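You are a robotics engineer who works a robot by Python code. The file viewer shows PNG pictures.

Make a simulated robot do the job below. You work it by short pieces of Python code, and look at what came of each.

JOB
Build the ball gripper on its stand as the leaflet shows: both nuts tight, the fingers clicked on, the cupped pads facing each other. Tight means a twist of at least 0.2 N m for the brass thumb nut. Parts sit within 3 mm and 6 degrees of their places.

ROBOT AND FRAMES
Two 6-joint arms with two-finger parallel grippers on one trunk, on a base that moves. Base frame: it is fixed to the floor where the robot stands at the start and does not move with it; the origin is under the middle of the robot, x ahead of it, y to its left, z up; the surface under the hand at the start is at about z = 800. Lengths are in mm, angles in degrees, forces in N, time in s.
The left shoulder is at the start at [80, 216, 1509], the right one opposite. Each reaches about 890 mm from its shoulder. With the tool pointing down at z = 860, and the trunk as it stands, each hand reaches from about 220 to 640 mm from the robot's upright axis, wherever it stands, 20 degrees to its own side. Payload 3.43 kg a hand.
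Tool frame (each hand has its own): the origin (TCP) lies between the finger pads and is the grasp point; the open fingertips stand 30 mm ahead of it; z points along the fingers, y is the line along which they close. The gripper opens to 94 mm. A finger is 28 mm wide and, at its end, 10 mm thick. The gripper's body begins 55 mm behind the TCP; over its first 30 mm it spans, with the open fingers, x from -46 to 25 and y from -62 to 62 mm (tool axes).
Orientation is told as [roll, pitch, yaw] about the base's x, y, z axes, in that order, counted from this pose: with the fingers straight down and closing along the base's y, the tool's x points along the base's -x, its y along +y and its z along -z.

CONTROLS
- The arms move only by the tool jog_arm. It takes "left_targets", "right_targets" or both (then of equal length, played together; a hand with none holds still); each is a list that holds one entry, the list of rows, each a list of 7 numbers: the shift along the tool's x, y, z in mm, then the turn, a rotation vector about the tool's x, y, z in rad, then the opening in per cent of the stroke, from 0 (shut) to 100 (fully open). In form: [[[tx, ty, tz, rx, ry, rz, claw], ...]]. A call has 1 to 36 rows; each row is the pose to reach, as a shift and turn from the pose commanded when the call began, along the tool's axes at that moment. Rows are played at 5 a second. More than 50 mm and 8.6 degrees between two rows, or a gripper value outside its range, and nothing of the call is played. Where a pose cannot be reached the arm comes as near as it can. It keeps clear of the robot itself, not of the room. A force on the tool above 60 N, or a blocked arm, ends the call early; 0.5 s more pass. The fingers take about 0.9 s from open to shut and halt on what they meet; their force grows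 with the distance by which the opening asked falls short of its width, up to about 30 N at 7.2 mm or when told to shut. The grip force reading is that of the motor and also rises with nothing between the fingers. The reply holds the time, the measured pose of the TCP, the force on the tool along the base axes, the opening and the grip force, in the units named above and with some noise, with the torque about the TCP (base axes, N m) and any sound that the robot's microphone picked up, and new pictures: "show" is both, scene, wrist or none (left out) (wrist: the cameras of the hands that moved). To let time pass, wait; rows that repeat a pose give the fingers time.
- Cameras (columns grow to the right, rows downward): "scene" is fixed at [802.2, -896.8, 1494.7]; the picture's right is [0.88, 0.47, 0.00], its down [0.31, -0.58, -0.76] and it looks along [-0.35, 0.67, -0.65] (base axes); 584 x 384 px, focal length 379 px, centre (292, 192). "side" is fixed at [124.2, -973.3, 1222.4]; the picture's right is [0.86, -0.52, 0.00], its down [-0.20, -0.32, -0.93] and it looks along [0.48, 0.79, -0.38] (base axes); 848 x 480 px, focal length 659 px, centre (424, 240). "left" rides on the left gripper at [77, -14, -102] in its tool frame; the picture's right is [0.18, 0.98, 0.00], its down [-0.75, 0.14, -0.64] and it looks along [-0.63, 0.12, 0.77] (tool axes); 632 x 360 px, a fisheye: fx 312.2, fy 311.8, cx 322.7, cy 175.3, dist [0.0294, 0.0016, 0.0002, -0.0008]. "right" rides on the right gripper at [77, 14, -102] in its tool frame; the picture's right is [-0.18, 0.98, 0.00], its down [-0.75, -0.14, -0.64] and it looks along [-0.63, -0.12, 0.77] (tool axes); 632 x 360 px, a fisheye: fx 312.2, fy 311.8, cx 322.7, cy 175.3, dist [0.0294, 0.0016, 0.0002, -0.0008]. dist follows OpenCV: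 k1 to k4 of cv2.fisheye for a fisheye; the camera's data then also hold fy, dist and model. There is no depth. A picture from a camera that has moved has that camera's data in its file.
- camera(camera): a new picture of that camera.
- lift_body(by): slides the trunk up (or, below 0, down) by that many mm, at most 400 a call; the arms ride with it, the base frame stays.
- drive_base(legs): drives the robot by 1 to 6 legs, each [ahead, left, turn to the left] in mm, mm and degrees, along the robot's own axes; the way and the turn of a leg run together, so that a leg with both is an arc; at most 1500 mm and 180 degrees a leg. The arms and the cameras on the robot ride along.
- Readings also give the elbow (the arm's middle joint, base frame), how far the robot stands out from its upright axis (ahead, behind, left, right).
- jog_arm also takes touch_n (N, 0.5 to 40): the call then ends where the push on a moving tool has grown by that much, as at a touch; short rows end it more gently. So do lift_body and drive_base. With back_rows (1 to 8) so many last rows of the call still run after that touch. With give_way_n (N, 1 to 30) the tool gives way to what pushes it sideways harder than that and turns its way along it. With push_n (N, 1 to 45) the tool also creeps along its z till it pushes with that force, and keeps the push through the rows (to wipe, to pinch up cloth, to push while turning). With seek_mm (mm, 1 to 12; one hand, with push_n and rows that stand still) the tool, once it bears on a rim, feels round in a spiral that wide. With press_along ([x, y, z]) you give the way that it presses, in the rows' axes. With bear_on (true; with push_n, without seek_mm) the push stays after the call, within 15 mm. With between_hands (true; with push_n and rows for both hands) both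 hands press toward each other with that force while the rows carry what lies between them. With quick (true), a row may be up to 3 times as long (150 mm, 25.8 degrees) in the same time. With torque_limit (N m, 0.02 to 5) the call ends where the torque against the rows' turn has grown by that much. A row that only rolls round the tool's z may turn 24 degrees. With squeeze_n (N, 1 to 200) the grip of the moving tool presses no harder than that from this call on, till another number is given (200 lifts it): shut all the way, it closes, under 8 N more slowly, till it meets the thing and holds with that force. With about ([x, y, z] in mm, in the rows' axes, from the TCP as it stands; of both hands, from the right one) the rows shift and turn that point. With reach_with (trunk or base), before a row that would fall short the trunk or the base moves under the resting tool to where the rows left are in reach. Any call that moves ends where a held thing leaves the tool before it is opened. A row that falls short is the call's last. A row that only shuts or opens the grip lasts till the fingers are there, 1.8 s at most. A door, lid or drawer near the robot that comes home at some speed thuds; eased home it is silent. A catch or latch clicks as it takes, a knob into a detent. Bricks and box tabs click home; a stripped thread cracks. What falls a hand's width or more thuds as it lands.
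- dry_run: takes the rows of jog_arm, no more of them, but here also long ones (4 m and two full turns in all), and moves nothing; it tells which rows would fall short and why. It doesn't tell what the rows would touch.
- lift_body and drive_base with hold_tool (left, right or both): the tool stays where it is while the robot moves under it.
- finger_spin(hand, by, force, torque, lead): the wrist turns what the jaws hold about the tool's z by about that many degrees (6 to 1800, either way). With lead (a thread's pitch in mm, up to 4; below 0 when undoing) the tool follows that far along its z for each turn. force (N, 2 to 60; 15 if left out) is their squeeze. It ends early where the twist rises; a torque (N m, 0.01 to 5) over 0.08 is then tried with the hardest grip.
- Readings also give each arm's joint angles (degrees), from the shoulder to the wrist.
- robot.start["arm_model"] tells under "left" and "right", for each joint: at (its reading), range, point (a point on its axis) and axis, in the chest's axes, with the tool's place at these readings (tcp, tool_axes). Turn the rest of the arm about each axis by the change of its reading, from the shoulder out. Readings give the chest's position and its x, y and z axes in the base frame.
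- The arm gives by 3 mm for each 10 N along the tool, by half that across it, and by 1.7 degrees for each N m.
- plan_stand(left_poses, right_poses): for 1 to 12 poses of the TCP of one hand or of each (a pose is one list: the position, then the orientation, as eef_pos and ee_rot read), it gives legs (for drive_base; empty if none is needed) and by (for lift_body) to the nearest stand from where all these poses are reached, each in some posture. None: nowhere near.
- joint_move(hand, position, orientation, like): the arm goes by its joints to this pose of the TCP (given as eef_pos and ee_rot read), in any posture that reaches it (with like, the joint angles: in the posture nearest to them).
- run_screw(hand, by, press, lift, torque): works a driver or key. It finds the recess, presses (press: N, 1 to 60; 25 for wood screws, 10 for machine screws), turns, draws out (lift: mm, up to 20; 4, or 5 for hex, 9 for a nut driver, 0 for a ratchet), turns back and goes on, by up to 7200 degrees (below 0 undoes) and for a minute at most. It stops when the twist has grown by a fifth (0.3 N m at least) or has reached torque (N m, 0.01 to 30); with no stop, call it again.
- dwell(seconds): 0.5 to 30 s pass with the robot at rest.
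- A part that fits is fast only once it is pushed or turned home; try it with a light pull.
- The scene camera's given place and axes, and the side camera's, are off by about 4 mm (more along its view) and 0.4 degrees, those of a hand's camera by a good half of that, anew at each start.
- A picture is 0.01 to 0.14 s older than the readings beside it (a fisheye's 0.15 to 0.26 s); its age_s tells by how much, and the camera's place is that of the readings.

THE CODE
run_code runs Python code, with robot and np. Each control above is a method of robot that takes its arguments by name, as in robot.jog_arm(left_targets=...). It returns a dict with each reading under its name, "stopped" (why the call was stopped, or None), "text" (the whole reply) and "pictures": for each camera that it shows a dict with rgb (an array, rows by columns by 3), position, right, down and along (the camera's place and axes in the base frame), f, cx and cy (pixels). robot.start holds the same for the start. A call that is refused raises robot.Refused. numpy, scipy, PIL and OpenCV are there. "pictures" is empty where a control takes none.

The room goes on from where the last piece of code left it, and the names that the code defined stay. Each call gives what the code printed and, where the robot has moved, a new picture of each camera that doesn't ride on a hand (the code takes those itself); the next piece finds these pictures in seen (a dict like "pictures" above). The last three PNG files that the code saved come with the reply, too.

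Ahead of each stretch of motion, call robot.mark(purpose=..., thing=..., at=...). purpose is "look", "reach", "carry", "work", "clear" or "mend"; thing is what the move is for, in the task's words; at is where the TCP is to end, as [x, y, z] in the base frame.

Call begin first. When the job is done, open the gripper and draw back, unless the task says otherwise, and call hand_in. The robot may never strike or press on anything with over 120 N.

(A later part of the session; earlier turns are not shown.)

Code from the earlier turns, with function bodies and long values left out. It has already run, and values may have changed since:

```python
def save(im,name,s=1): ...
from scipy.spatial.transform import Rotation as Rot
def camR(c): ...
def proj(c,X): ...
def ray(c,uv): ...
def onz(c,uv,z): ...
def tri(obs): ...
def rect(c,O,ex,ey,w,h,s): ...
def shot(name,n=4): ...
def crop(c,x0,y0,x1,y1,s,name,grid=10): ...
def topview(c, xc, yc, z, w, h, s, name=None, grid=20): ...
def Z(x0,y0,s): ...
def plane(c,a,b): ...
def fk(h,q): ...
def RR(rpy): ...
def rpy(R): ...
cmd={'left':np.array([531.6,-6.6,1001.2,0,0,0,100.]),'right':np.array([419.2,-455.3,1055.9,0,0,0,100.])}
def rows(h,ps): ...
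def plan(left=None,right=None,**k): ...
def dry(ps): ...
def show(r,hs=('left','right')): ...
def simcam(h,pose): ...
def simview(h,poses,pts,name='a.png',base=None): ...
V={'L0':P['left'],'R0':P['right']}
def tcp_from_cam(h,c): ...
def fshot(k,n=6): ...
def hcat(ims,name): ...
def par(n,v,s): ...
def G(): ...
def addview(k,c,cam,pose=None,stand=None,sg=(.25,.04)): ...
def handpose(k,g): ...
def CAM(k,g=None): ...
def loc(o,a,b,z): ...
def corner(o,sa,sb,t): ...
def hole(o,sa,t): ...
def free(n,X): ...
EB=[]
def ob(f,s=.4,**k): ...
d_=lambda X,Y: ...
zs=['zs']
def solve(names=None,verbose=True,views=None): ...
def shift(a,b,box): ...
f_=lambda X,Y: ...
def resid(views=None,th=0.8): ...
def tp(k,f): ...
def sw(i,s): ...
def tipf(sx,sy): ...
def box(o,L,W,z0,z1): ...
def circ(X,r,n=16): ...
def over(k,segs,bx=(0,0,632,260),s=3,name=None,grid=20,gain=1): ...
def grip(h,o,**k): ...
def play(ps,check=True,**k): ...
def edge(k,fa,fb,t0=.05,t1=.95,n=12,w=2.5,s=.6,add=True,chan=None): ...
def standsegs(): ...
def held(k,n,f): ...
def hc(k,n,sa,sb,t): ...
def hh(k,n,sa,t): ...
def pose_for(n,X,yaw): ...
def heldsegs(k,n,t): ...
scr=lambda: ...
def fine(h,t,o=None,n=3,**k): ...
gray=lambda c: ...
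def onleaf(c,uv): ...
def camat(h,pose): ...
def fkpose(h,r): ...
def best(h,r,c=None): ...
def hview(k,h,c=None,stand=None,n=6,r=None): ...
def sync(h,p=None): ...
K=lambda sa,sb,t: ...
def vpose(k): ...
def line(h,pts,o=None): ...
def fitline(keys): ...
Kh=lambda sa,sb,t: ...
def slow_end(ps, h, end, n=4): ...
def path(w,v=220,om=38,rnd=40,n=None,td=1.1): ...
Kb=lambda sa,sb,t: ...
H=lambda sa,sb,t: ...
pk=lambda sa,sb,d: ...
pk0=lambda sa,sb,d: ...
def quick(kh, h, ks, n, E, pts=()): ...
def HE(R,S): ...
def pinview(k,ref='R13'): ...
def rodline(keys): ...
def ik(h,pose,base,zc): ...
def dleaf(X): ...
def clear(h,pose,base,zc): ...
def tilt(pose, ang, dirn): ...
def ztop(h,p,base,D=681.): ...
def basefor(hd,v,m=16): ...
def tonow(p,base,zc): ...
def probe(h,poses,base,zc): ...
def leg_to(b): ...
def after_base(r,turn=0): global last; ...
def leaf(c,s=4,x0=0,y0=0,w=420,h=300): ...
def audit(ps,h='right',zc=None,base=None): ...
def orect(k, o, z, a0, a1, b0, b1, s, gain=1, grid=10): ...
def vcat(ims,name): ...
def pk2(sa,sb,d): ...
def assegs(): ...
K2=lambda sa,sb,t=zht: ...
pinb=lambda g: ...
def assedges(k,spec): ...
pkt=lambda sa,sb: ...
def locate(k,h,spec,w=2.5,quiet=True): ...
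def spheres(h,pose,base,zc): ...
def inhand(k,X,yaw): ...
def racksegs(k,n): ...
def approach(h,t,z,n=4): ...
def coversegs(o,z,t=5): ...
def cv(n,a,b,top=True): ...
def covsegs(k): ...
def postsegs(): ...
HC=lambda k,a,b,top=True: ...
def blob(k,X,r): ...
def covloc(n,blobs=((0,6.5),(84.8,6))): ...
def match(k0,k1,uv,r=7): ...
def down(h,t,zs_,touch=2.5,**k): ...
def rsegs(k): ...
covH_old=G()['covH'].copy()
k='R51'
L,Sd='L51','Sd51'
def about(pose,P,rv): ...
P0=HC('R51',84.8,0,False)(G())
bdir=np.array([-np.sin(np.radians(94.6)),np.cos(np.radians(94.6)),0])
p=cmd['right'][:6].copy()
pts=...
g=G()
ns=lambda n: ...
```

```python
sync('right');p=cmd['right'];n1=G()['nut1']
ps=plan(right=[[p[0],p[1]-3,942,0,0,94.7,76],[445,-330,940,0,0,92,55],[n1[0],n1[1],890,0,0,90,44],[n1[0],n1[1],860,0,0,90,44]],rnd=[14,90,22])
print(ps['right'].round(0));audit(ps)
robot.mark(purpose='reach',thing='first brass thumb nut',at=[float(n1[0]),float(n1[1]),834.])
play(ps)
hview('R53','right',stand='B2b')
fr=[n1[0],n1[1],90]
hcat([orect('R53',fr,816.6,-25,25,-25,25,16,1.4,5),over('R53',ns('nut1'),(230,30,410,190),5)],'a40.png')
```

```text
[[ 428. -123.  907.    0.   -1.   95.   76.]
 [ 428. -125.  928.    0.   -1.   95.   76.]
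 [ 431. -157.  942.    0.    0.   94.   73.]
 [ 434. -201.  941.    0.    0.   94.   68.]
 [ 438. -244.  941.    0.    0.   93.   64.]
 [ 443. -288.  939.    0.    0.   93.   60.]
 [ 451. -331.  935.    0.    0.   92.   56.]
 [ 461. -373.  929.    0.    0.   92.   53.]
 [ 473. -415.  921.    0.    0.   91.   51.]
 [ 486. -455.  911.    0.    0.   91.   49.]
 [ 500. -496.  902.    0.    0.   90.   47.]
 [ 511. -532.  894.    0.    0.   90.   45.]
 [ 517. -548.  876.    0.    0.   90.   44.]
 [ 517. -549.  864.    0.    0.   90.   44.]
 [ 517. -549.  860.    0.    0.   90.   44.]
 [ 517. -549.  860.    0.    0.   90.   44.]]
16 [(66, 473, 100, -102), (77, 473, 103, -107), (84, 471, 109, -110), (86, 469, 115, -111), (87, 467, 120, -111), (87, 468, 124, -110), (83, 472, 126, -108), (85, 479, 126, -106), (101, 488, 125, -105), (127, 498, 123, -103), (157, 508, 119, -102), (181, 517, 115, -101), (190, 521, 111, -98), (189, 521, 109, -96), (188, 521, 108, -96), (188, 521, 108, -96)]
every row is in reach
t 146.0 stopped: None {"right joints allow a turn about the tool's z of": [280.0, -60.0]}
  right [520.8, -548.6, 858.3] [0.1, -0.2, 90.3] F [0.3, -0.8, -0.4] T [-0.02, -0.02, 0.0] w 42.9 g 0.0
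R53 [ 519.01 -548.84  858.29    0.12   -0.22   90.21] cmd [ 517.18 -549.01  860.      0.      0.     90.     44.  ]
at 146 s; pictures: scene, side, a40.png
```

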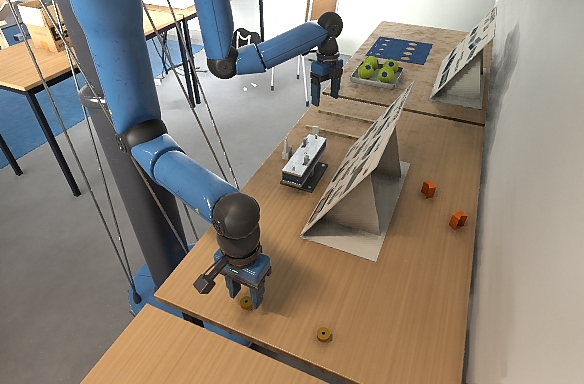

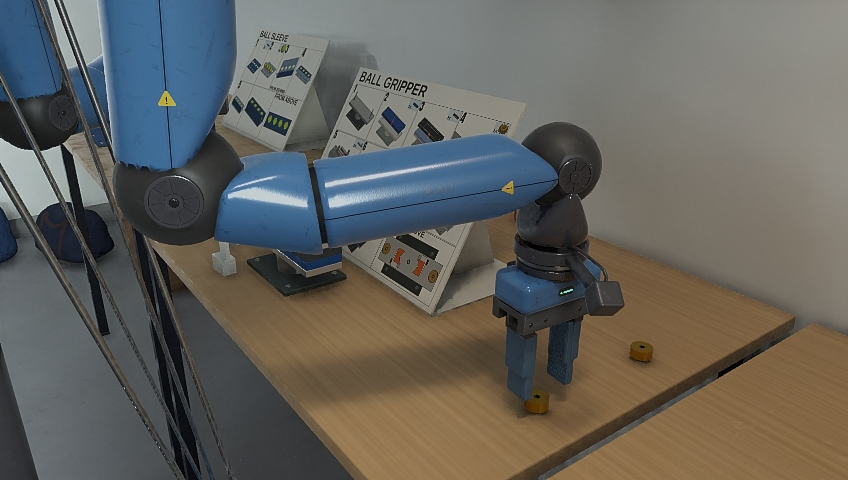

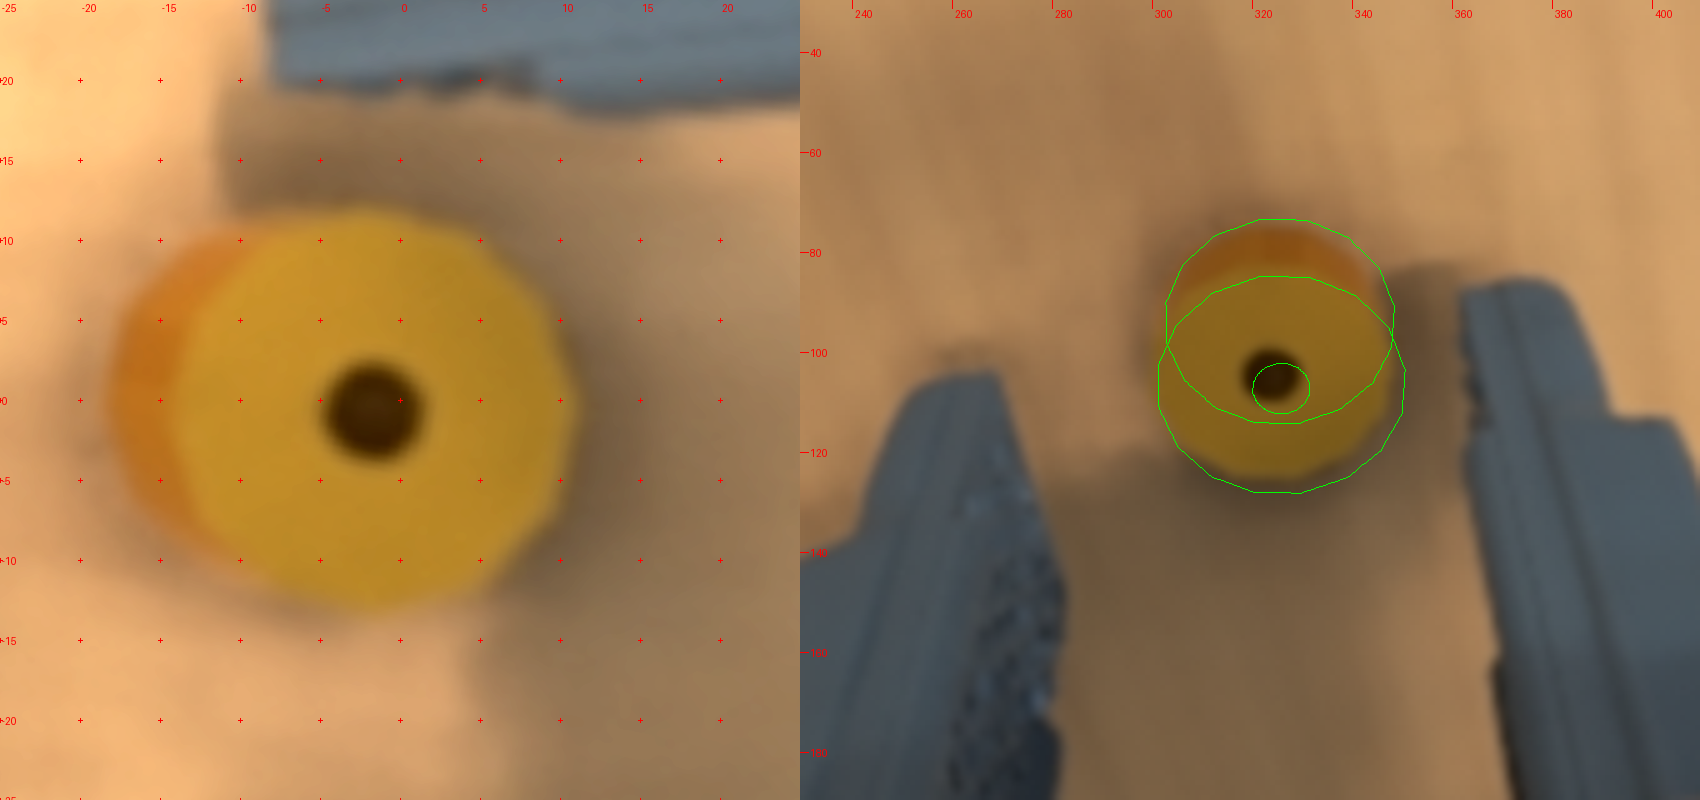

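```python
sync('right',vpose('R53'));p=cmd['right'][:6].copy()
t=np.r_[loc(fr,-1.3,-.7,834),0,0,105.5]
play(line('right',[p+(t-p)*f for f in (.2,.55,.85,.97,1,1)],38))
hview('R54','right',stand='B2b')
u1=blob('R53',loc(fr,-1.7,-.7,816.6),10);u2=blob('R54',loc(fr,-1.7,-.7,816.6),11);print(u1,u2)
for z in (814,815,816,817): print(z,onz(CAM('R53'),u1,z),onz(CAM('R54'),u2,z))
print(vpose('R54'))
fr2=[*vpose('R54')[[0,1,5]]]
hcat([orect('R54',fr2,816,-25,25,-25,25,16,1.4,5),crop(shot('side',3)['rgb'],495,350,585,430,10,None,10)],'a41.png')
```

```text
t 147.3 stopped: None {"right joints allow a turn about the tool's z of": [290.0, -40.0]}
  right [516.4, -551.6, 835.0] [0.0, 0.1, 104.9] F [0.2, 0.2, -0.8] T [0.01, -0.02, -0.01] w 35.8 g 0.0
R54 [ 515.43 -551.95  834.74   -0.01    0.13  104.98] cmd [ 517.88 -550.31  834.      0.      0.    105.5    38.  ]
[323.74 104.66] [316.76 135.02]
814 [ 518.17 -549.38  814.  ] [ 518.   -548.97  814.  ]
815 [ 518.08 -549.89  815.  ] [ 518.03 -549.61  815.  ]
816 [ 518.  -550.4  816. ] [ 518.05 -550.24  816.  ]
817 [ 517.91 -550.91  817.  ] [ 518.08 -550.88  817.  ]
[ 516.81 -551.86  834.2    -0.01    0.13  105.14]
at 147 s; pictures: scene, side, a41.png
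```

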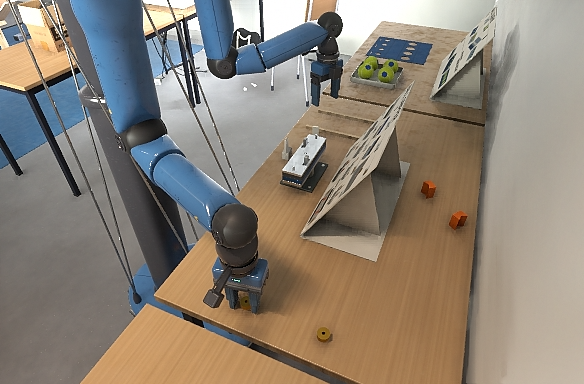

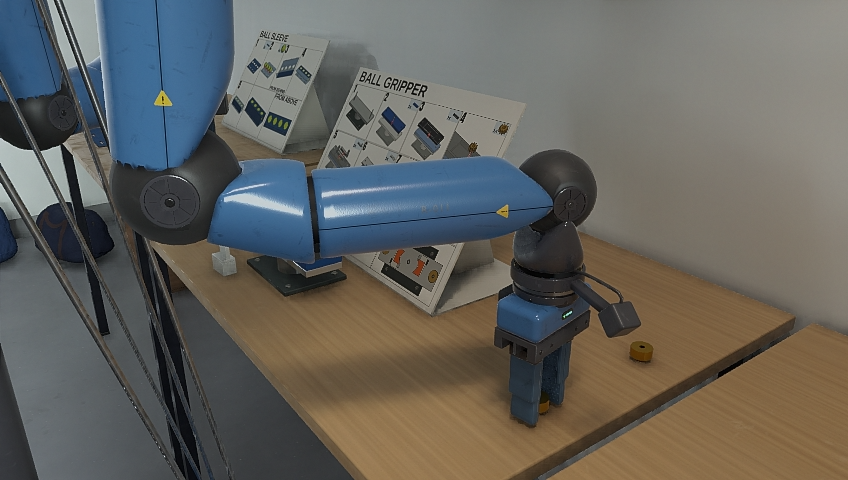

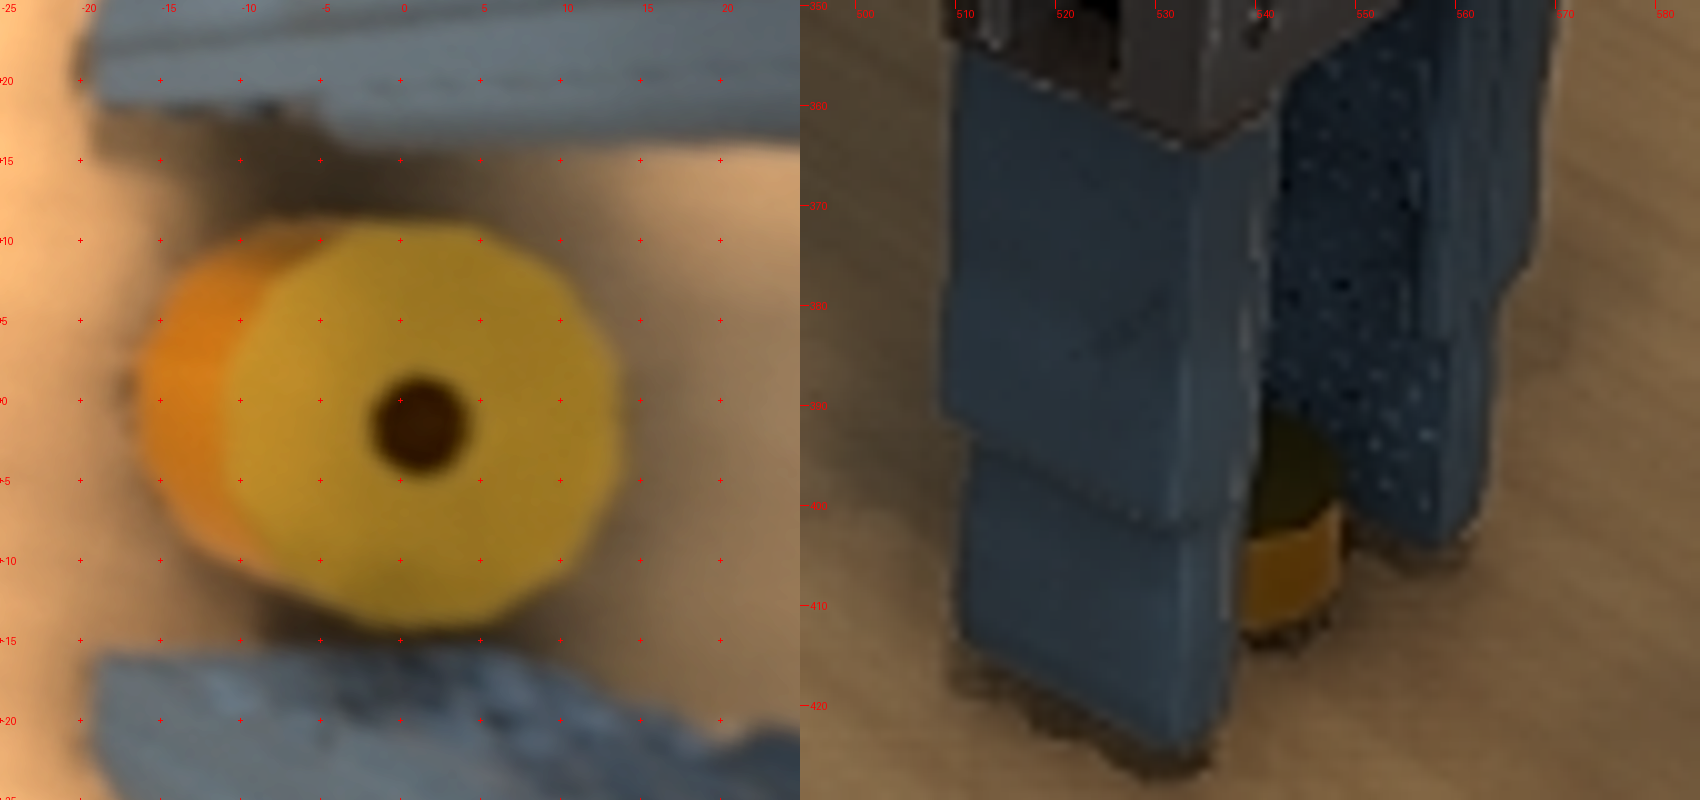

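```python
sync('right',vpose('R54'))
p=cmd['right'].copy();p[:2]=[518.0,-550.5];p[3:5]=0;q=p.copy();q[6]=0
play({'right':np.array([p,q])},check=False)
hview('R55','right',stand='B2b')
u=blob('R55',np.array([518,-550.4,816.3]),11);X=onz(CAM('R55'),u,816.3);print(u,X,vpose('R55'),inhand('R55',X,105))
fr2=[*vpose('R55')[[0,1,5]]]
hcat([orect('R55',fr2,816.3,-25,25,-25,25,16,1.4,5),crop(shot('side',3)['rgb'],495,350,585,430,10,None,10)],'a42.png')
```

```text
t 148.2 stopped: None {"right joints allow a turn about the tool's z of": [290.0, -40.0]}
  right [517.8, -549.8, 834.8] [0.0, 0.1, 104.9] F [0.6, -0.2, -0.2] T [-0.02, 0.02, -0.03] w 24.5 g 30.1
R55 [ 517.12 -550.31  835.47   -0.08    0.16  104.88] cmd [ 518.   -550.5   834.2     0.      0.    105.14    0.  ]
[320.34 132.75] [ 518.18 -549.71  816.3 ] [ 518.48 -550.22  834.93   -0.08    0.16  105.04] [  0.63   0.19 -18.63   0.08  -0.16  -0.04]
at 148 s; pictures: scene, side, a42.png
```

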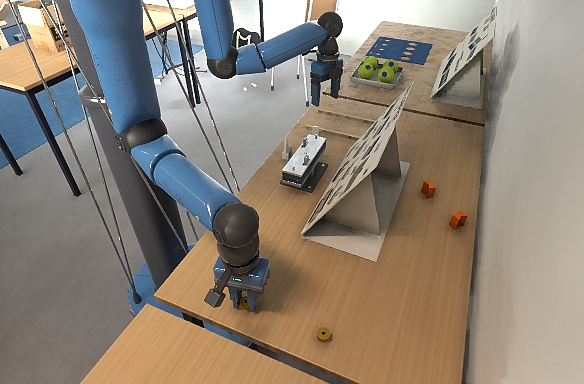

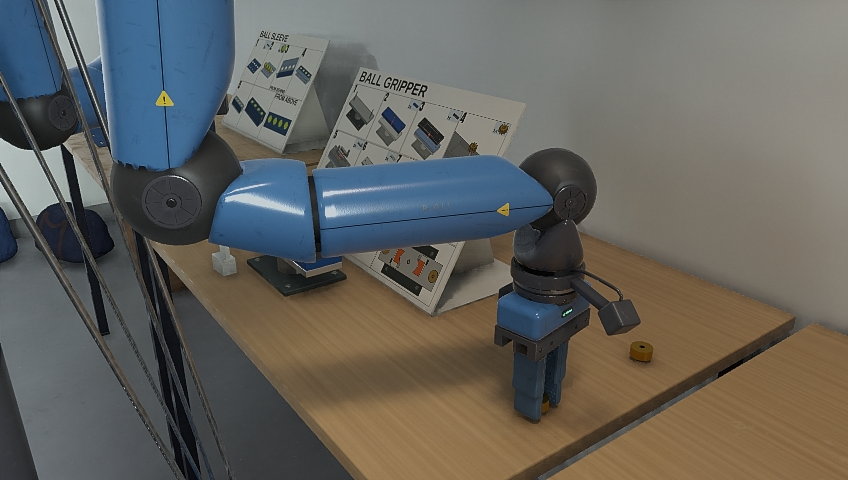

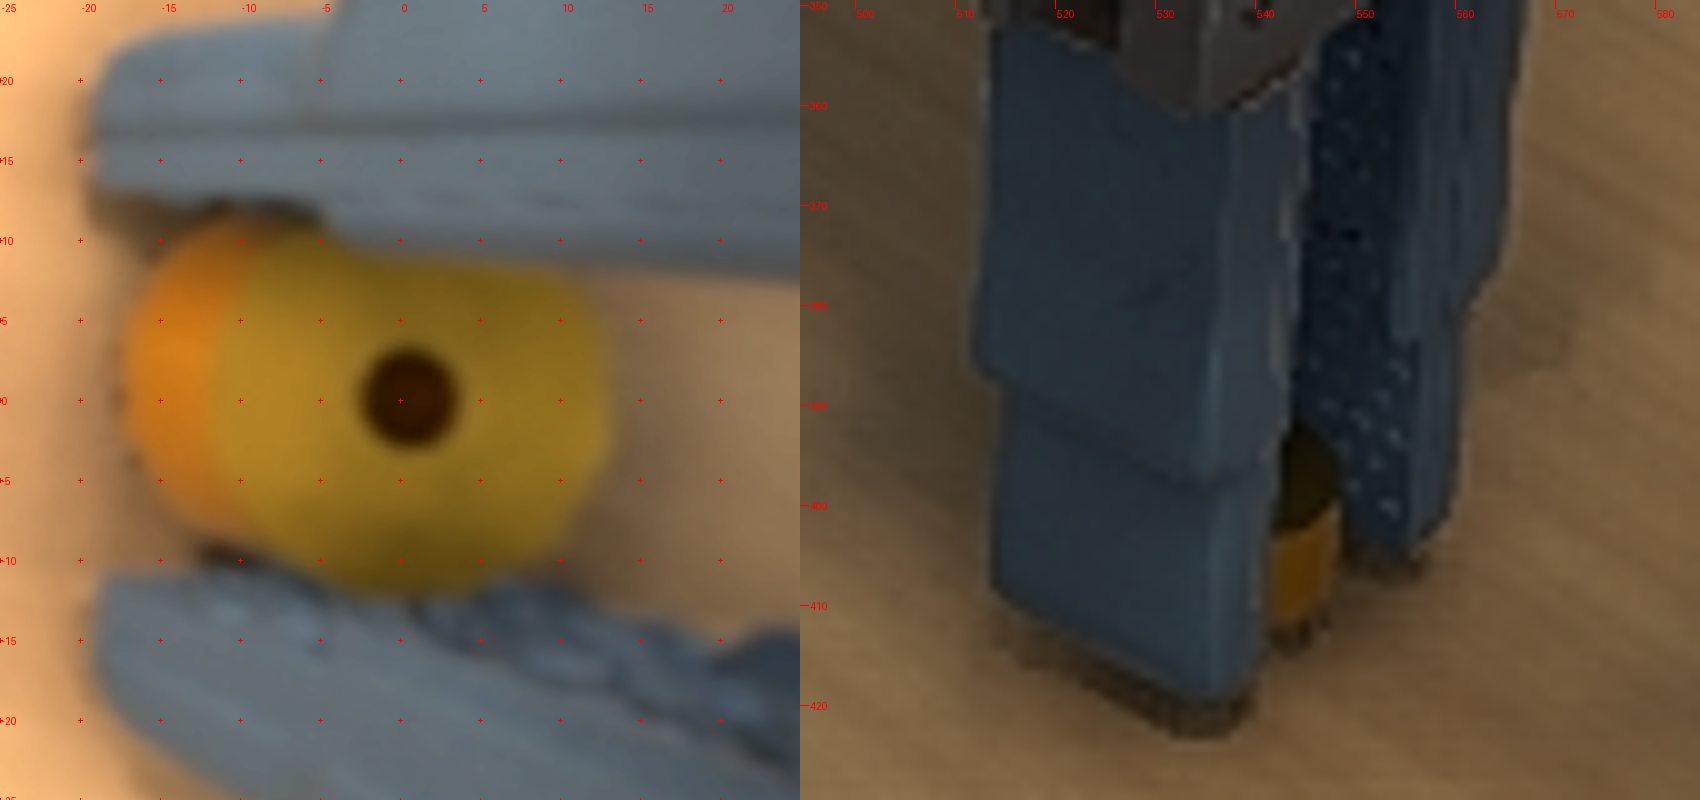

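```python
par('nutH',[.5,.1,-34,0,0,0],[.3,.2,.5,.2,.2,.2])
sync('right',vpose('R55'));p=cmd['right']
TN=pose_for('nutH',[433.2,-181.85,889],105);print(TN)
ps=plan(right=[[p[0],p[1]+2,875,0,0,105,0],[448,-340,935,0,0,105,0],[TN[0],TN[1]-3,945,0,0,105,0],[TN[0],TN[1],932,0,0,105,0]],rnd=[22,90,10])
audit(ps)
robot.mark(purpose='carry',thing='first brass thumb nut',at=[float(x) for x in TN[:3]])
play(ps)
hview('R56','right',stand='B2b');hview('L56','left',stand='B2b');addview('Sd56',fshot('side'),'side')
par('cov3',[426.4,-97.5,94.5],[.6,.6,.3])
CZ=lambda g:g['zt'][0]+g['zs'][0]+g['tb'][0]+g['th'][0]
def CV(a,b,top=True): return lambda g:loc(g['cov3'],a,b,CZ(g)+(g['tc'][0] if top else 0))
def cov3segs():
    g=G();z=CZ(g);S=box(g['cov3'],97.6,27.87,z,z+g['tc'][0])
    for s in (-1,1):
        q=[CV(s*a,s*b)(g) for a,b in [(22.3,12.1),(55.4,12.1),(55.4,22.7),(22.3,22.7)]];S+=[(q[i],q[(i+1)%4]) for i in range(4)]
        S+=circ(hole('stand',s,zs+['hstud'])(g),2.7)
    return S+circ(CV(0,0)(g),4.4)
def nutsegs(k):
    g=G();f=lambda z:held(k,'nutH',[0,0,z])(g);return circ(f(15.4),12.7)+circ(f(15.4),3)+circ(f(3.5),12.7)+circ(f(0),3)
over('R56',cov3segs()+postsegs()+nutsegs('R56'),(200,30,460,230),5,'a43.png')
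hcat([over('L56',cov3segs()+nutsegs('R56'),(0,140,160,270),6),over('Sd56',cov3segs()+nutsegs('R56'),(280,195,350,270),10,gain=1.4)],'a44.png')
```

```text
[ 433.43 -182.31  923.      0.      0.    105.  ]
15 [(186, 524, 104, -92), (188, 524, 108, -95), (173, 518, 114, -99), (145, 508, 118, -101), (123, 499, 122, -102), (110, 489, 124, -104), (101, 481, 126, -106), (104, 475, 126, -108), (110, 471, 124, -109), (113, 470, 121, -110), (114, 469, 117, -111), (115, 469, 114, -111), (111, 469, 112, -110), (109, 469, 112, -109), (109, 469, 112, -109)]
every row is in reach
t 151.6 stopped: None {"right joints allow a turn about the tool's z of": [220.0, -120.0]}
  right [432.1, -182.0, 934.8] [0.0, 0.1, 104.9] F [0.0, 0.4, -0.8] T [0.0, 0.01, -0.02] w 24.4 g 29.6
R56 [ 430.99 -181.71  934.25   -0.      0.15  104.85] cmd [ 433.43 -182.31  932.      0.      0.    105.      0.  ]
L56 [370.88 153.72 941.91   0.16  -0.18 -22.05] cmd [370.2  153.84 942.06   0.16  -0.27 -22.02  78.  ]
at 152 s; pictures: scene, side, a43.png, a44.png
```

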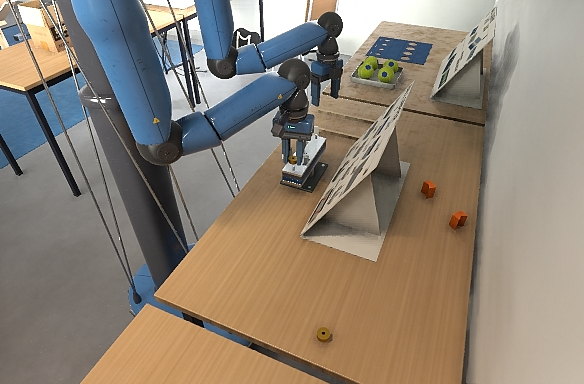

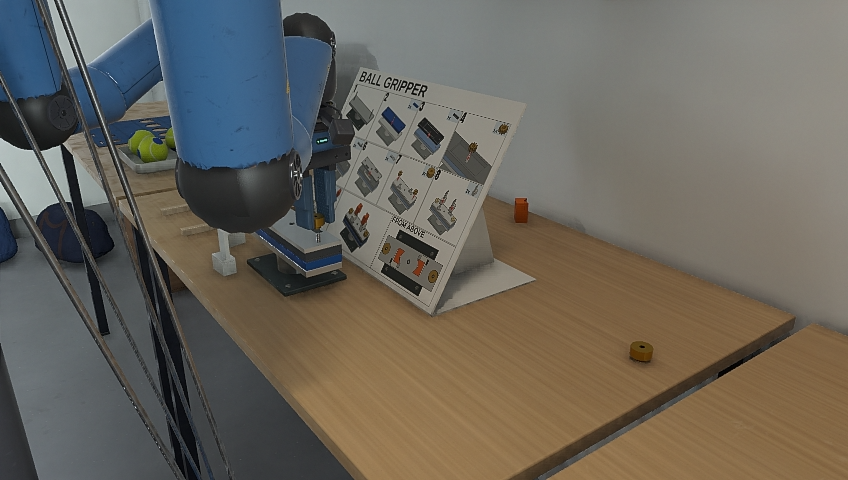

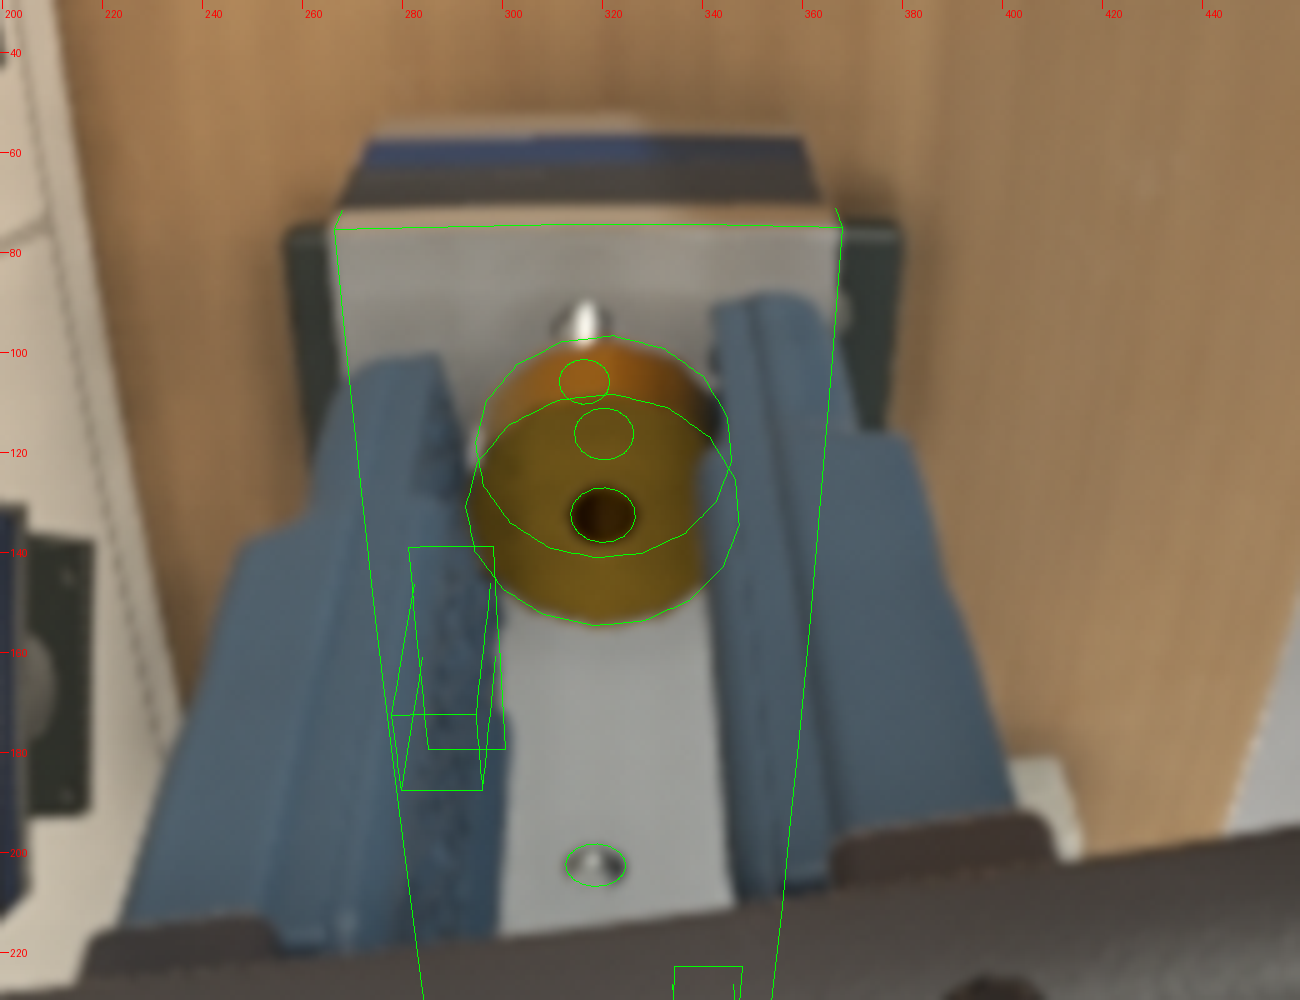

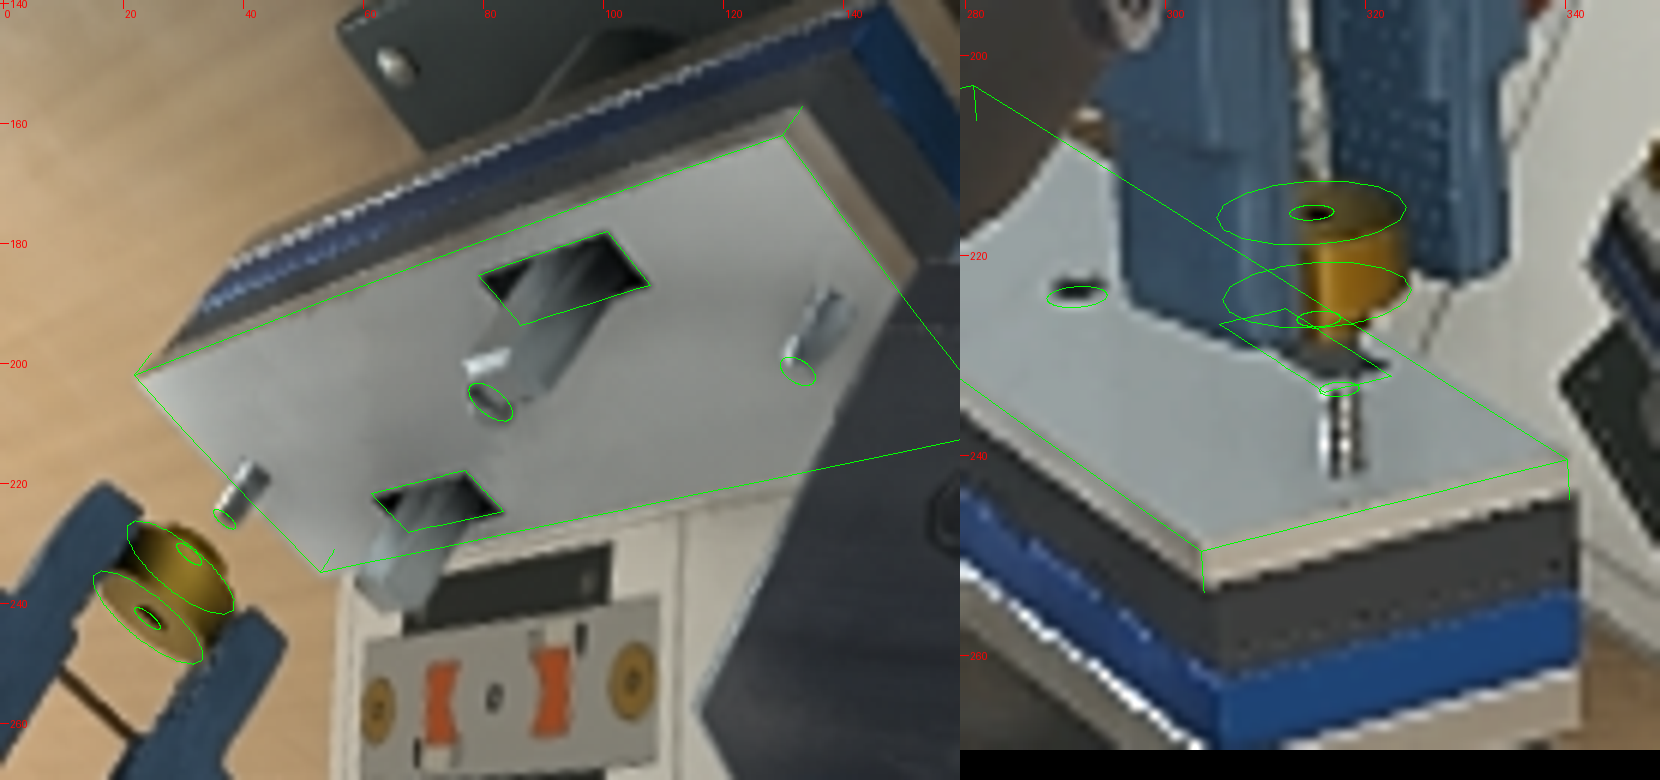

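```python
CVc=lambda sa,sb:CV(sa*97.6,sb*27.87)
SP3=[(CVc,(-1,-1),(-1,1),.05,.95,12),(CVc,(-1,-1),(1,-1),.01,.06,4),(CVc,(-1,1),(1,1),.01,.03,3)]
ob(CV(0,0),R57=(318.7,202))
locate('R57','right',SP3,w=2,quiet=False)
approach('right',TN,926.5)
locate('R58','right',SP3,w=2)
hview('L58','left',stand='B2b');addview('Sd58',fshot('side'),'side');addview('Sc58',fshot('scene'),'scene')
hcat([over('R58',cov3segs()+nutsegs('R58'),(250,50,390,170),5),over('L58',cov3segs()+nutsegs('R58'),(10,205,60,255),10),over('Sd58',cov3segs()+nutsegs('R58'),(295,205,340,255),12,gain=1.4)],'a45.png')
```

```text
R57 [ 430.99 -181.71  934.25   -0.      0.15  104.85] cmd [ 433.43 -182.31  932.      0.      0.    105.      0.  ]
R57 edge [0.6 0.7 0.4 0.3 0.3 0.3 0.1 0. ] 8
R57 edge [0.6 0.8 0.7 0.8] 4
R57 edge [-0.4 -0.2 -0.4] 3
vR57 [-0.38 -0.01 -0.11  0.01  0.01 -0.01] +- [0.13 0.16 0.29 0.04 0.04 0.04]
{'R57': 0.46}
  located [ 430.93 -181.88  933.6     0.      0.14  105.  ]
t 152.6 stopped: None {"right joints allow a turn about the tool's z of": [220.0, -120.0]}
  right [435.0, -181.5, 925.8] [0.2, -0.4, 104.9] F [0.6, -0.1, -1.4] T [-0.01, -0.01, 0.01] w 24.4 g 30.6
R58 [ 433.86 -182.44  926.41    0.16   -0.38  104.85] cmd [ 433.43 -182.31  926.5     0.      0.    105.      0.  ]
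vR58 [-0.46  0.5   0.3   0.    0.01 -0.01] +- [0.18 0.16 0.32 0.04 0.04 0.04]
{'R58': 0.4}
  located [ 433.72 -182.09  926.17    0.16   -0.39  105.  ]
L58 [370.82 153.67 941.93   0.16  -0.18 -22.05] cmd [370.2  153.84 942.06   0.16  -0.27 -22.02  78.  ]
at 153 s; pictures: scene, side, a45.png
```

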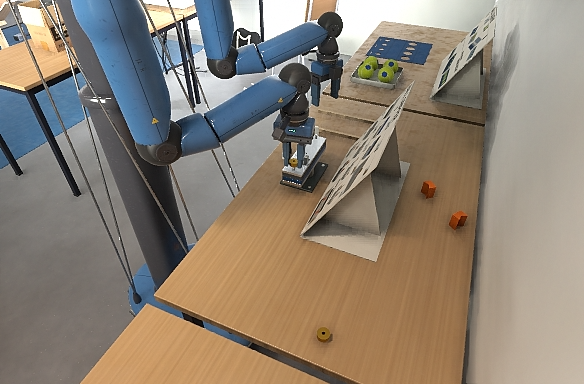

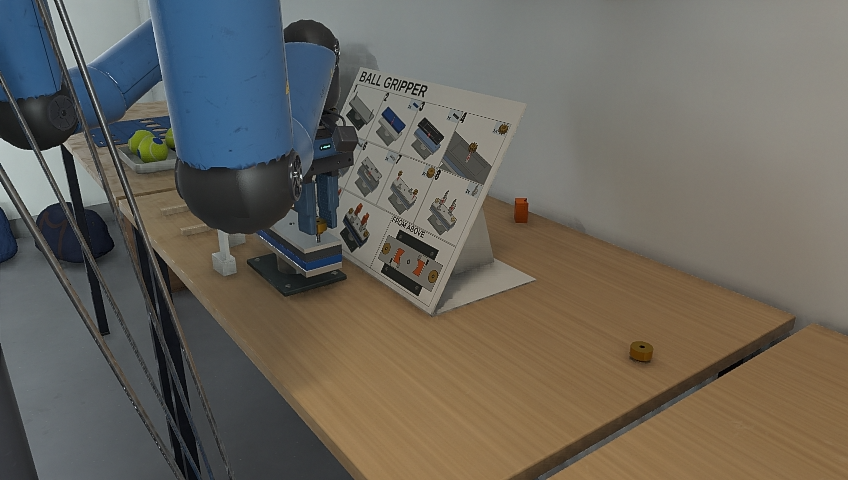

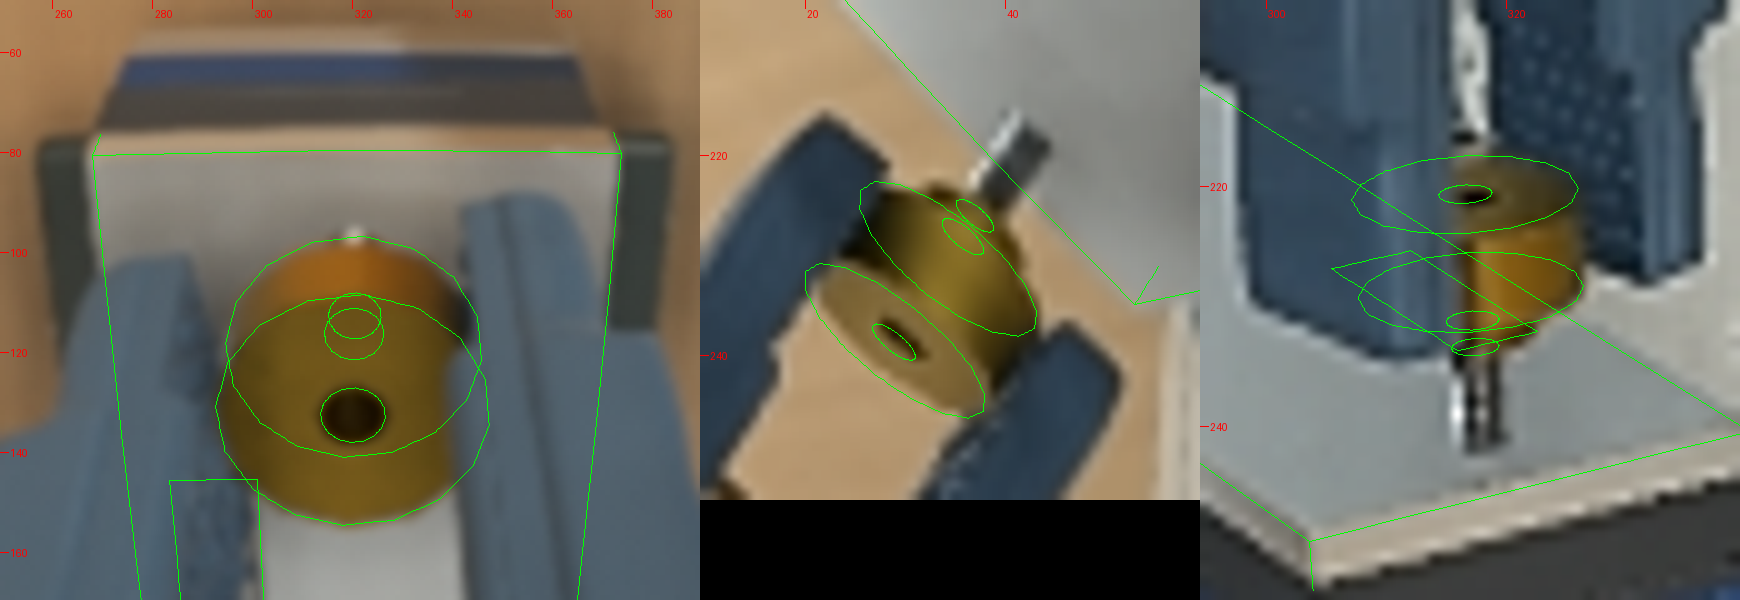

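```python
tt=TN.copy();tt[3:5]=cmd['right'][3:5]*.3
down('right',tt,(925,923.5,922,920.5,919,917.5,916),touch=4)
locate('R59','right',SP3,w=2)
hview('L59','left',stand='B2b');addview('Sd59',fshot('side'),'side')
hcat([over('R59',cov3segs()+nutsegs('R59'),(250,50,390,170),5),over('L59',[],(10,205,60,255),10),over('Sd59',[],(295,205,340,255),12,gain=1.4)],'a46.png')
print(last['text'])
```

```text
t 154.8 stopped: stopped in row 7 (right hand): the force on the tool changed by as much as was asked; the commanded pose now lies on the row's line, as far along as the tool got {"right joints allow a turn about the tool's z of": [220.0, -120.0], 'stopped in row 7 (right hand)': "the force on the tool changed by as much as was asked; the commanded pose now lies on the row's line, as far along as the tool got"}
  right [434.6, -182.9, 917.2] [0.1, 0.1, 104.8] F [-0.3, -0.4, 0.3] T [-0.01, 0.01, -0.03] w 24.4 g 30.2
R59 [ 433.29 -183.18  916.55    0.06    0.16  104.85] cmd [ 434.6 -182.9  917.2    0.1    0.1  104.8    0. ]
vR59 [-0.3   0.5  -0.11  0.    0.01 -0.01] +- [0.13 0.16 0.29 0.04 0.04 0.04]
{'R59': 0.42}
  located [ 433.3  -182.83  915.91    0.06    0.15  105.01]
L59 [370.76 153.59 942.01   0.17  -0.18 -22.05] cmd [370.2  153.84 942.06   0.16  -0.27 -22.02  78.  ]
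clock: 154.8
left_eef_pos: [371.2, 155.0, 943.0]
left_ee_rot: [0.2, -0.2, -22.0]
left_wrist_force: [0.7, 0.6, 0.7]
left_ft_torque: [0.01, 0.01, 0.0]
left_width: 73.8
left_gripper_force: 0.1
left_joint angles: [21.5, -3.8, 0.0, 115.1, 0.1, -111.1, -61.5]
left_elbow: [131.0, -44.3, 1066.6]
right_eef_pos: [434.6, -182.9, 917.2]
right_ee_rot: [0.1, 0.1, 104.8]
right_wrist_force: [-0.3, -0.4, 0.3]
right_ft_torque: [-0.01, 0.01, -0.03]
right_width: 24.4
right_gripper_force: 30.2
right_joint angles: [-39.3, -3.2, 0.0, 109.8, -0.1, -106.8, -47.6]
right_elbow: [263.3, -448.0, 1066.4]
right joints allow a turn about the tool's z of: [220.0, -120.0]
trunk travel left (down, up): [-762.0, 78.0]
robot x, y, heading: [110.8, -279.5, 18.2]
stands out: [431.0, 389.0, 393.0, 314.0]
chest position: [111.4, -281.5, 1429.8]
chest axes: [[0.951, 0.3091, 0.0], [-0.3091, 0.951, 0.0], [0.0, 0.0, 1.0]]
stopped in row 7 (right hand): the force on the tool changed by as much as was asked; the commanded pose now lies on the row's line, as far along as the tool got
at 155 s; pictures: scene, side, a46.png
```

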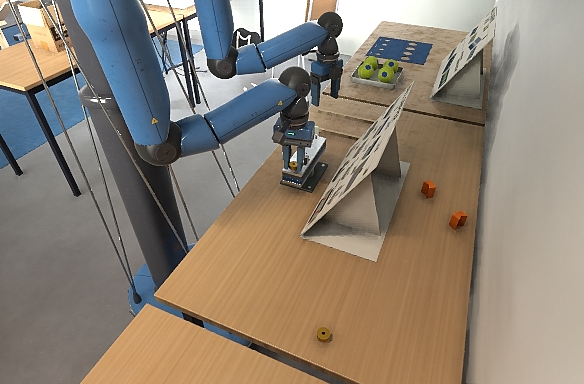

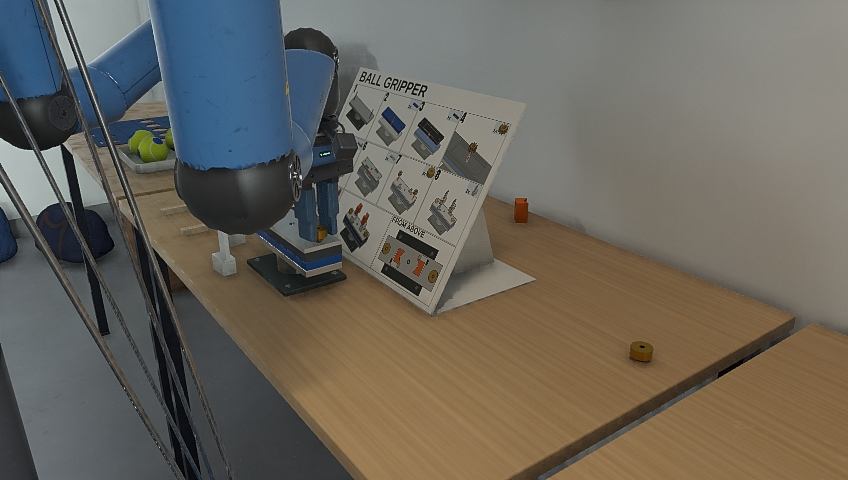

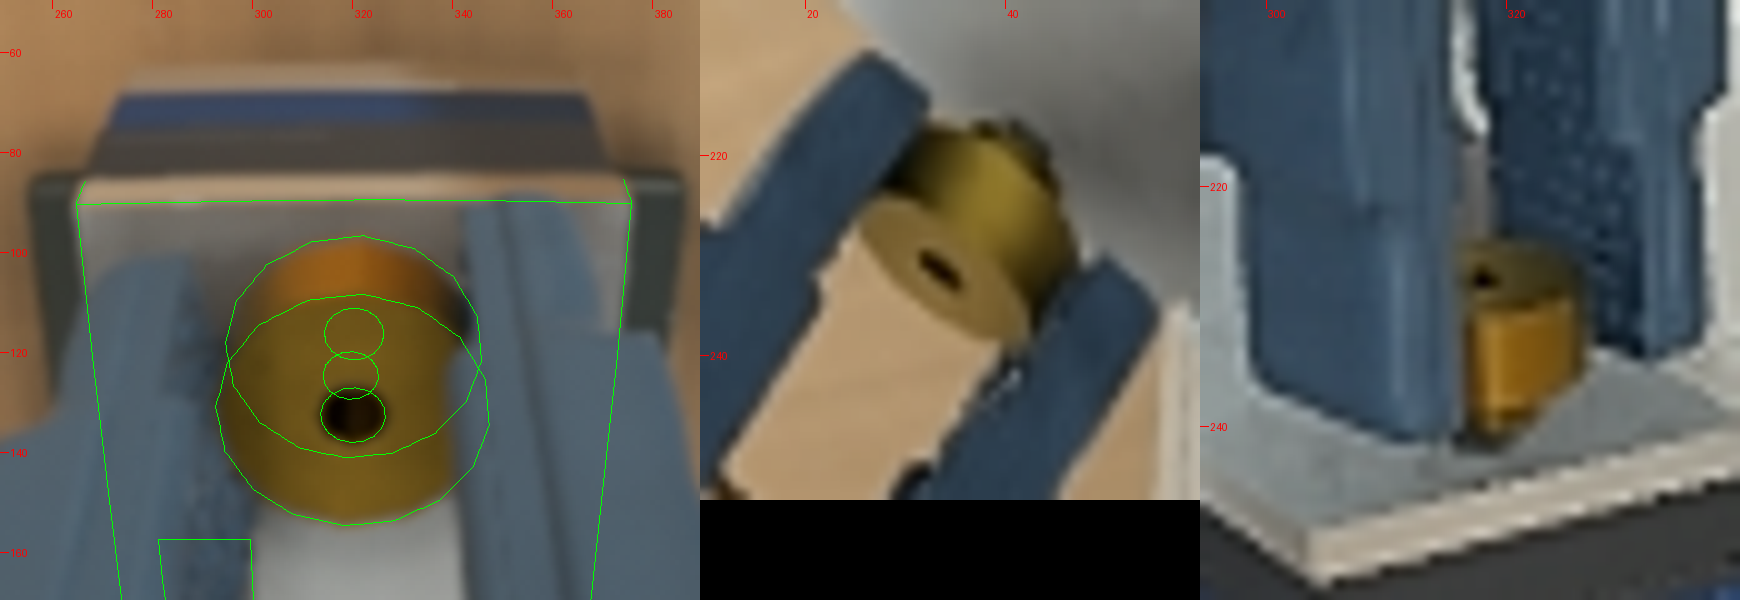

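```python
robot.mark(purpose='work',thing='first brass thumb nut',at=[433.3,-182.3,911.])
r=robot.finger_spin(hand='right',by=1800,force=15,torque=0.35,lead=1.0);last=r
print(r['text'])
print(sync('right'))
hview('R60','right',stand='B2b');hview('L60','left',stand='B2b');addview('Sd60',fshot('side'),'side')
def nutfix(s,dz=0):
    g=G();h=hole('stand',s,zs)(g)[:2];z=CZ(g)+g['tc'][0]+dz;return circ(np.r_[h,z+15.4],12.7)+circ(np.r_[h,z+15.4],3)
hcat([over('R60',cov3segs()+nutfix(-1),(250,50,390,170),5),over('L60',nutfix(-1),(10,205,60,255),10),over('Sd60',nutfix(-1),(295,205,340,255),12,gain=1.4)],'a47.png')
```

```text
clock: 224.8
left_eef_pos: [371.3, 155.1, 943.0]
left_ee_rot: [0.2, -0.2, -22.0]
left_wrist_force: [-0.2, -0.6, -0.9]
left_mean force: [0.27, 0.2, 0.22]
left_ft_torque: [-0.01, -0.02, 0.0]
left_width: 73.8
left_gripper_force: 0.1
left_joint angles: [21.5, -3.8, 0.0, 115.1, 0.1, -111.1, -61.5]
left_elbow: [131.0, -44.3, 1066.6]
right_eef_pos: [434.0, -180.8, 912.0]
right_ee_rot: [0.0, -0.7, 164.1]
right_wrist_force: [0.4, -0.3, 0.0]
right_mean force: [-0.43, -0.29, 0.52]
right_ft_torque: [-0.01, 0.0, 0.01]
right_width: 38.8
right_gripper_force: 0.0
right_joint angles: [-38.9, -3.2, 0.0, 108.8, 0.7, -105.7, -107.0]
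right_elbow: [263.3, -448.0, 1066.4]
trunk travel left (down, up): [-762.0, 78.0]
robot x, y, heading: [110.8, -279.5, 18.2]
stands out: [431.0, 389.0, 393.0, 314.0]
chest position: [111.6, -281.4, 1429.7]
chest axes: [[0.951, 0.3091, -0.0002], [-0.3091, 0.951, -0.0001], [0.0001, 0.0001, 1.0]]
fingers rolled: 1499.0
strokes: 12
stopped: the twist at the wrist rose to the torque asked for
[ 433.43 -181.94  911.05   -0.05   -0.65  164.08]
R60 [ 433.43 -181.94  911.05   -0.05   -0.65  164.08] cmd [ 433.43 -181.94  911.05   -0.05   -0.65  164.08    0.  ]
L60 [370.88 153.67 941.86   0.16  -0.18 -22.05] cmd [370.2  153.84 942.06   0.16  -0.27 -22.02  78.  ]
at 225 s; pictures: scene, side, a47.png
```

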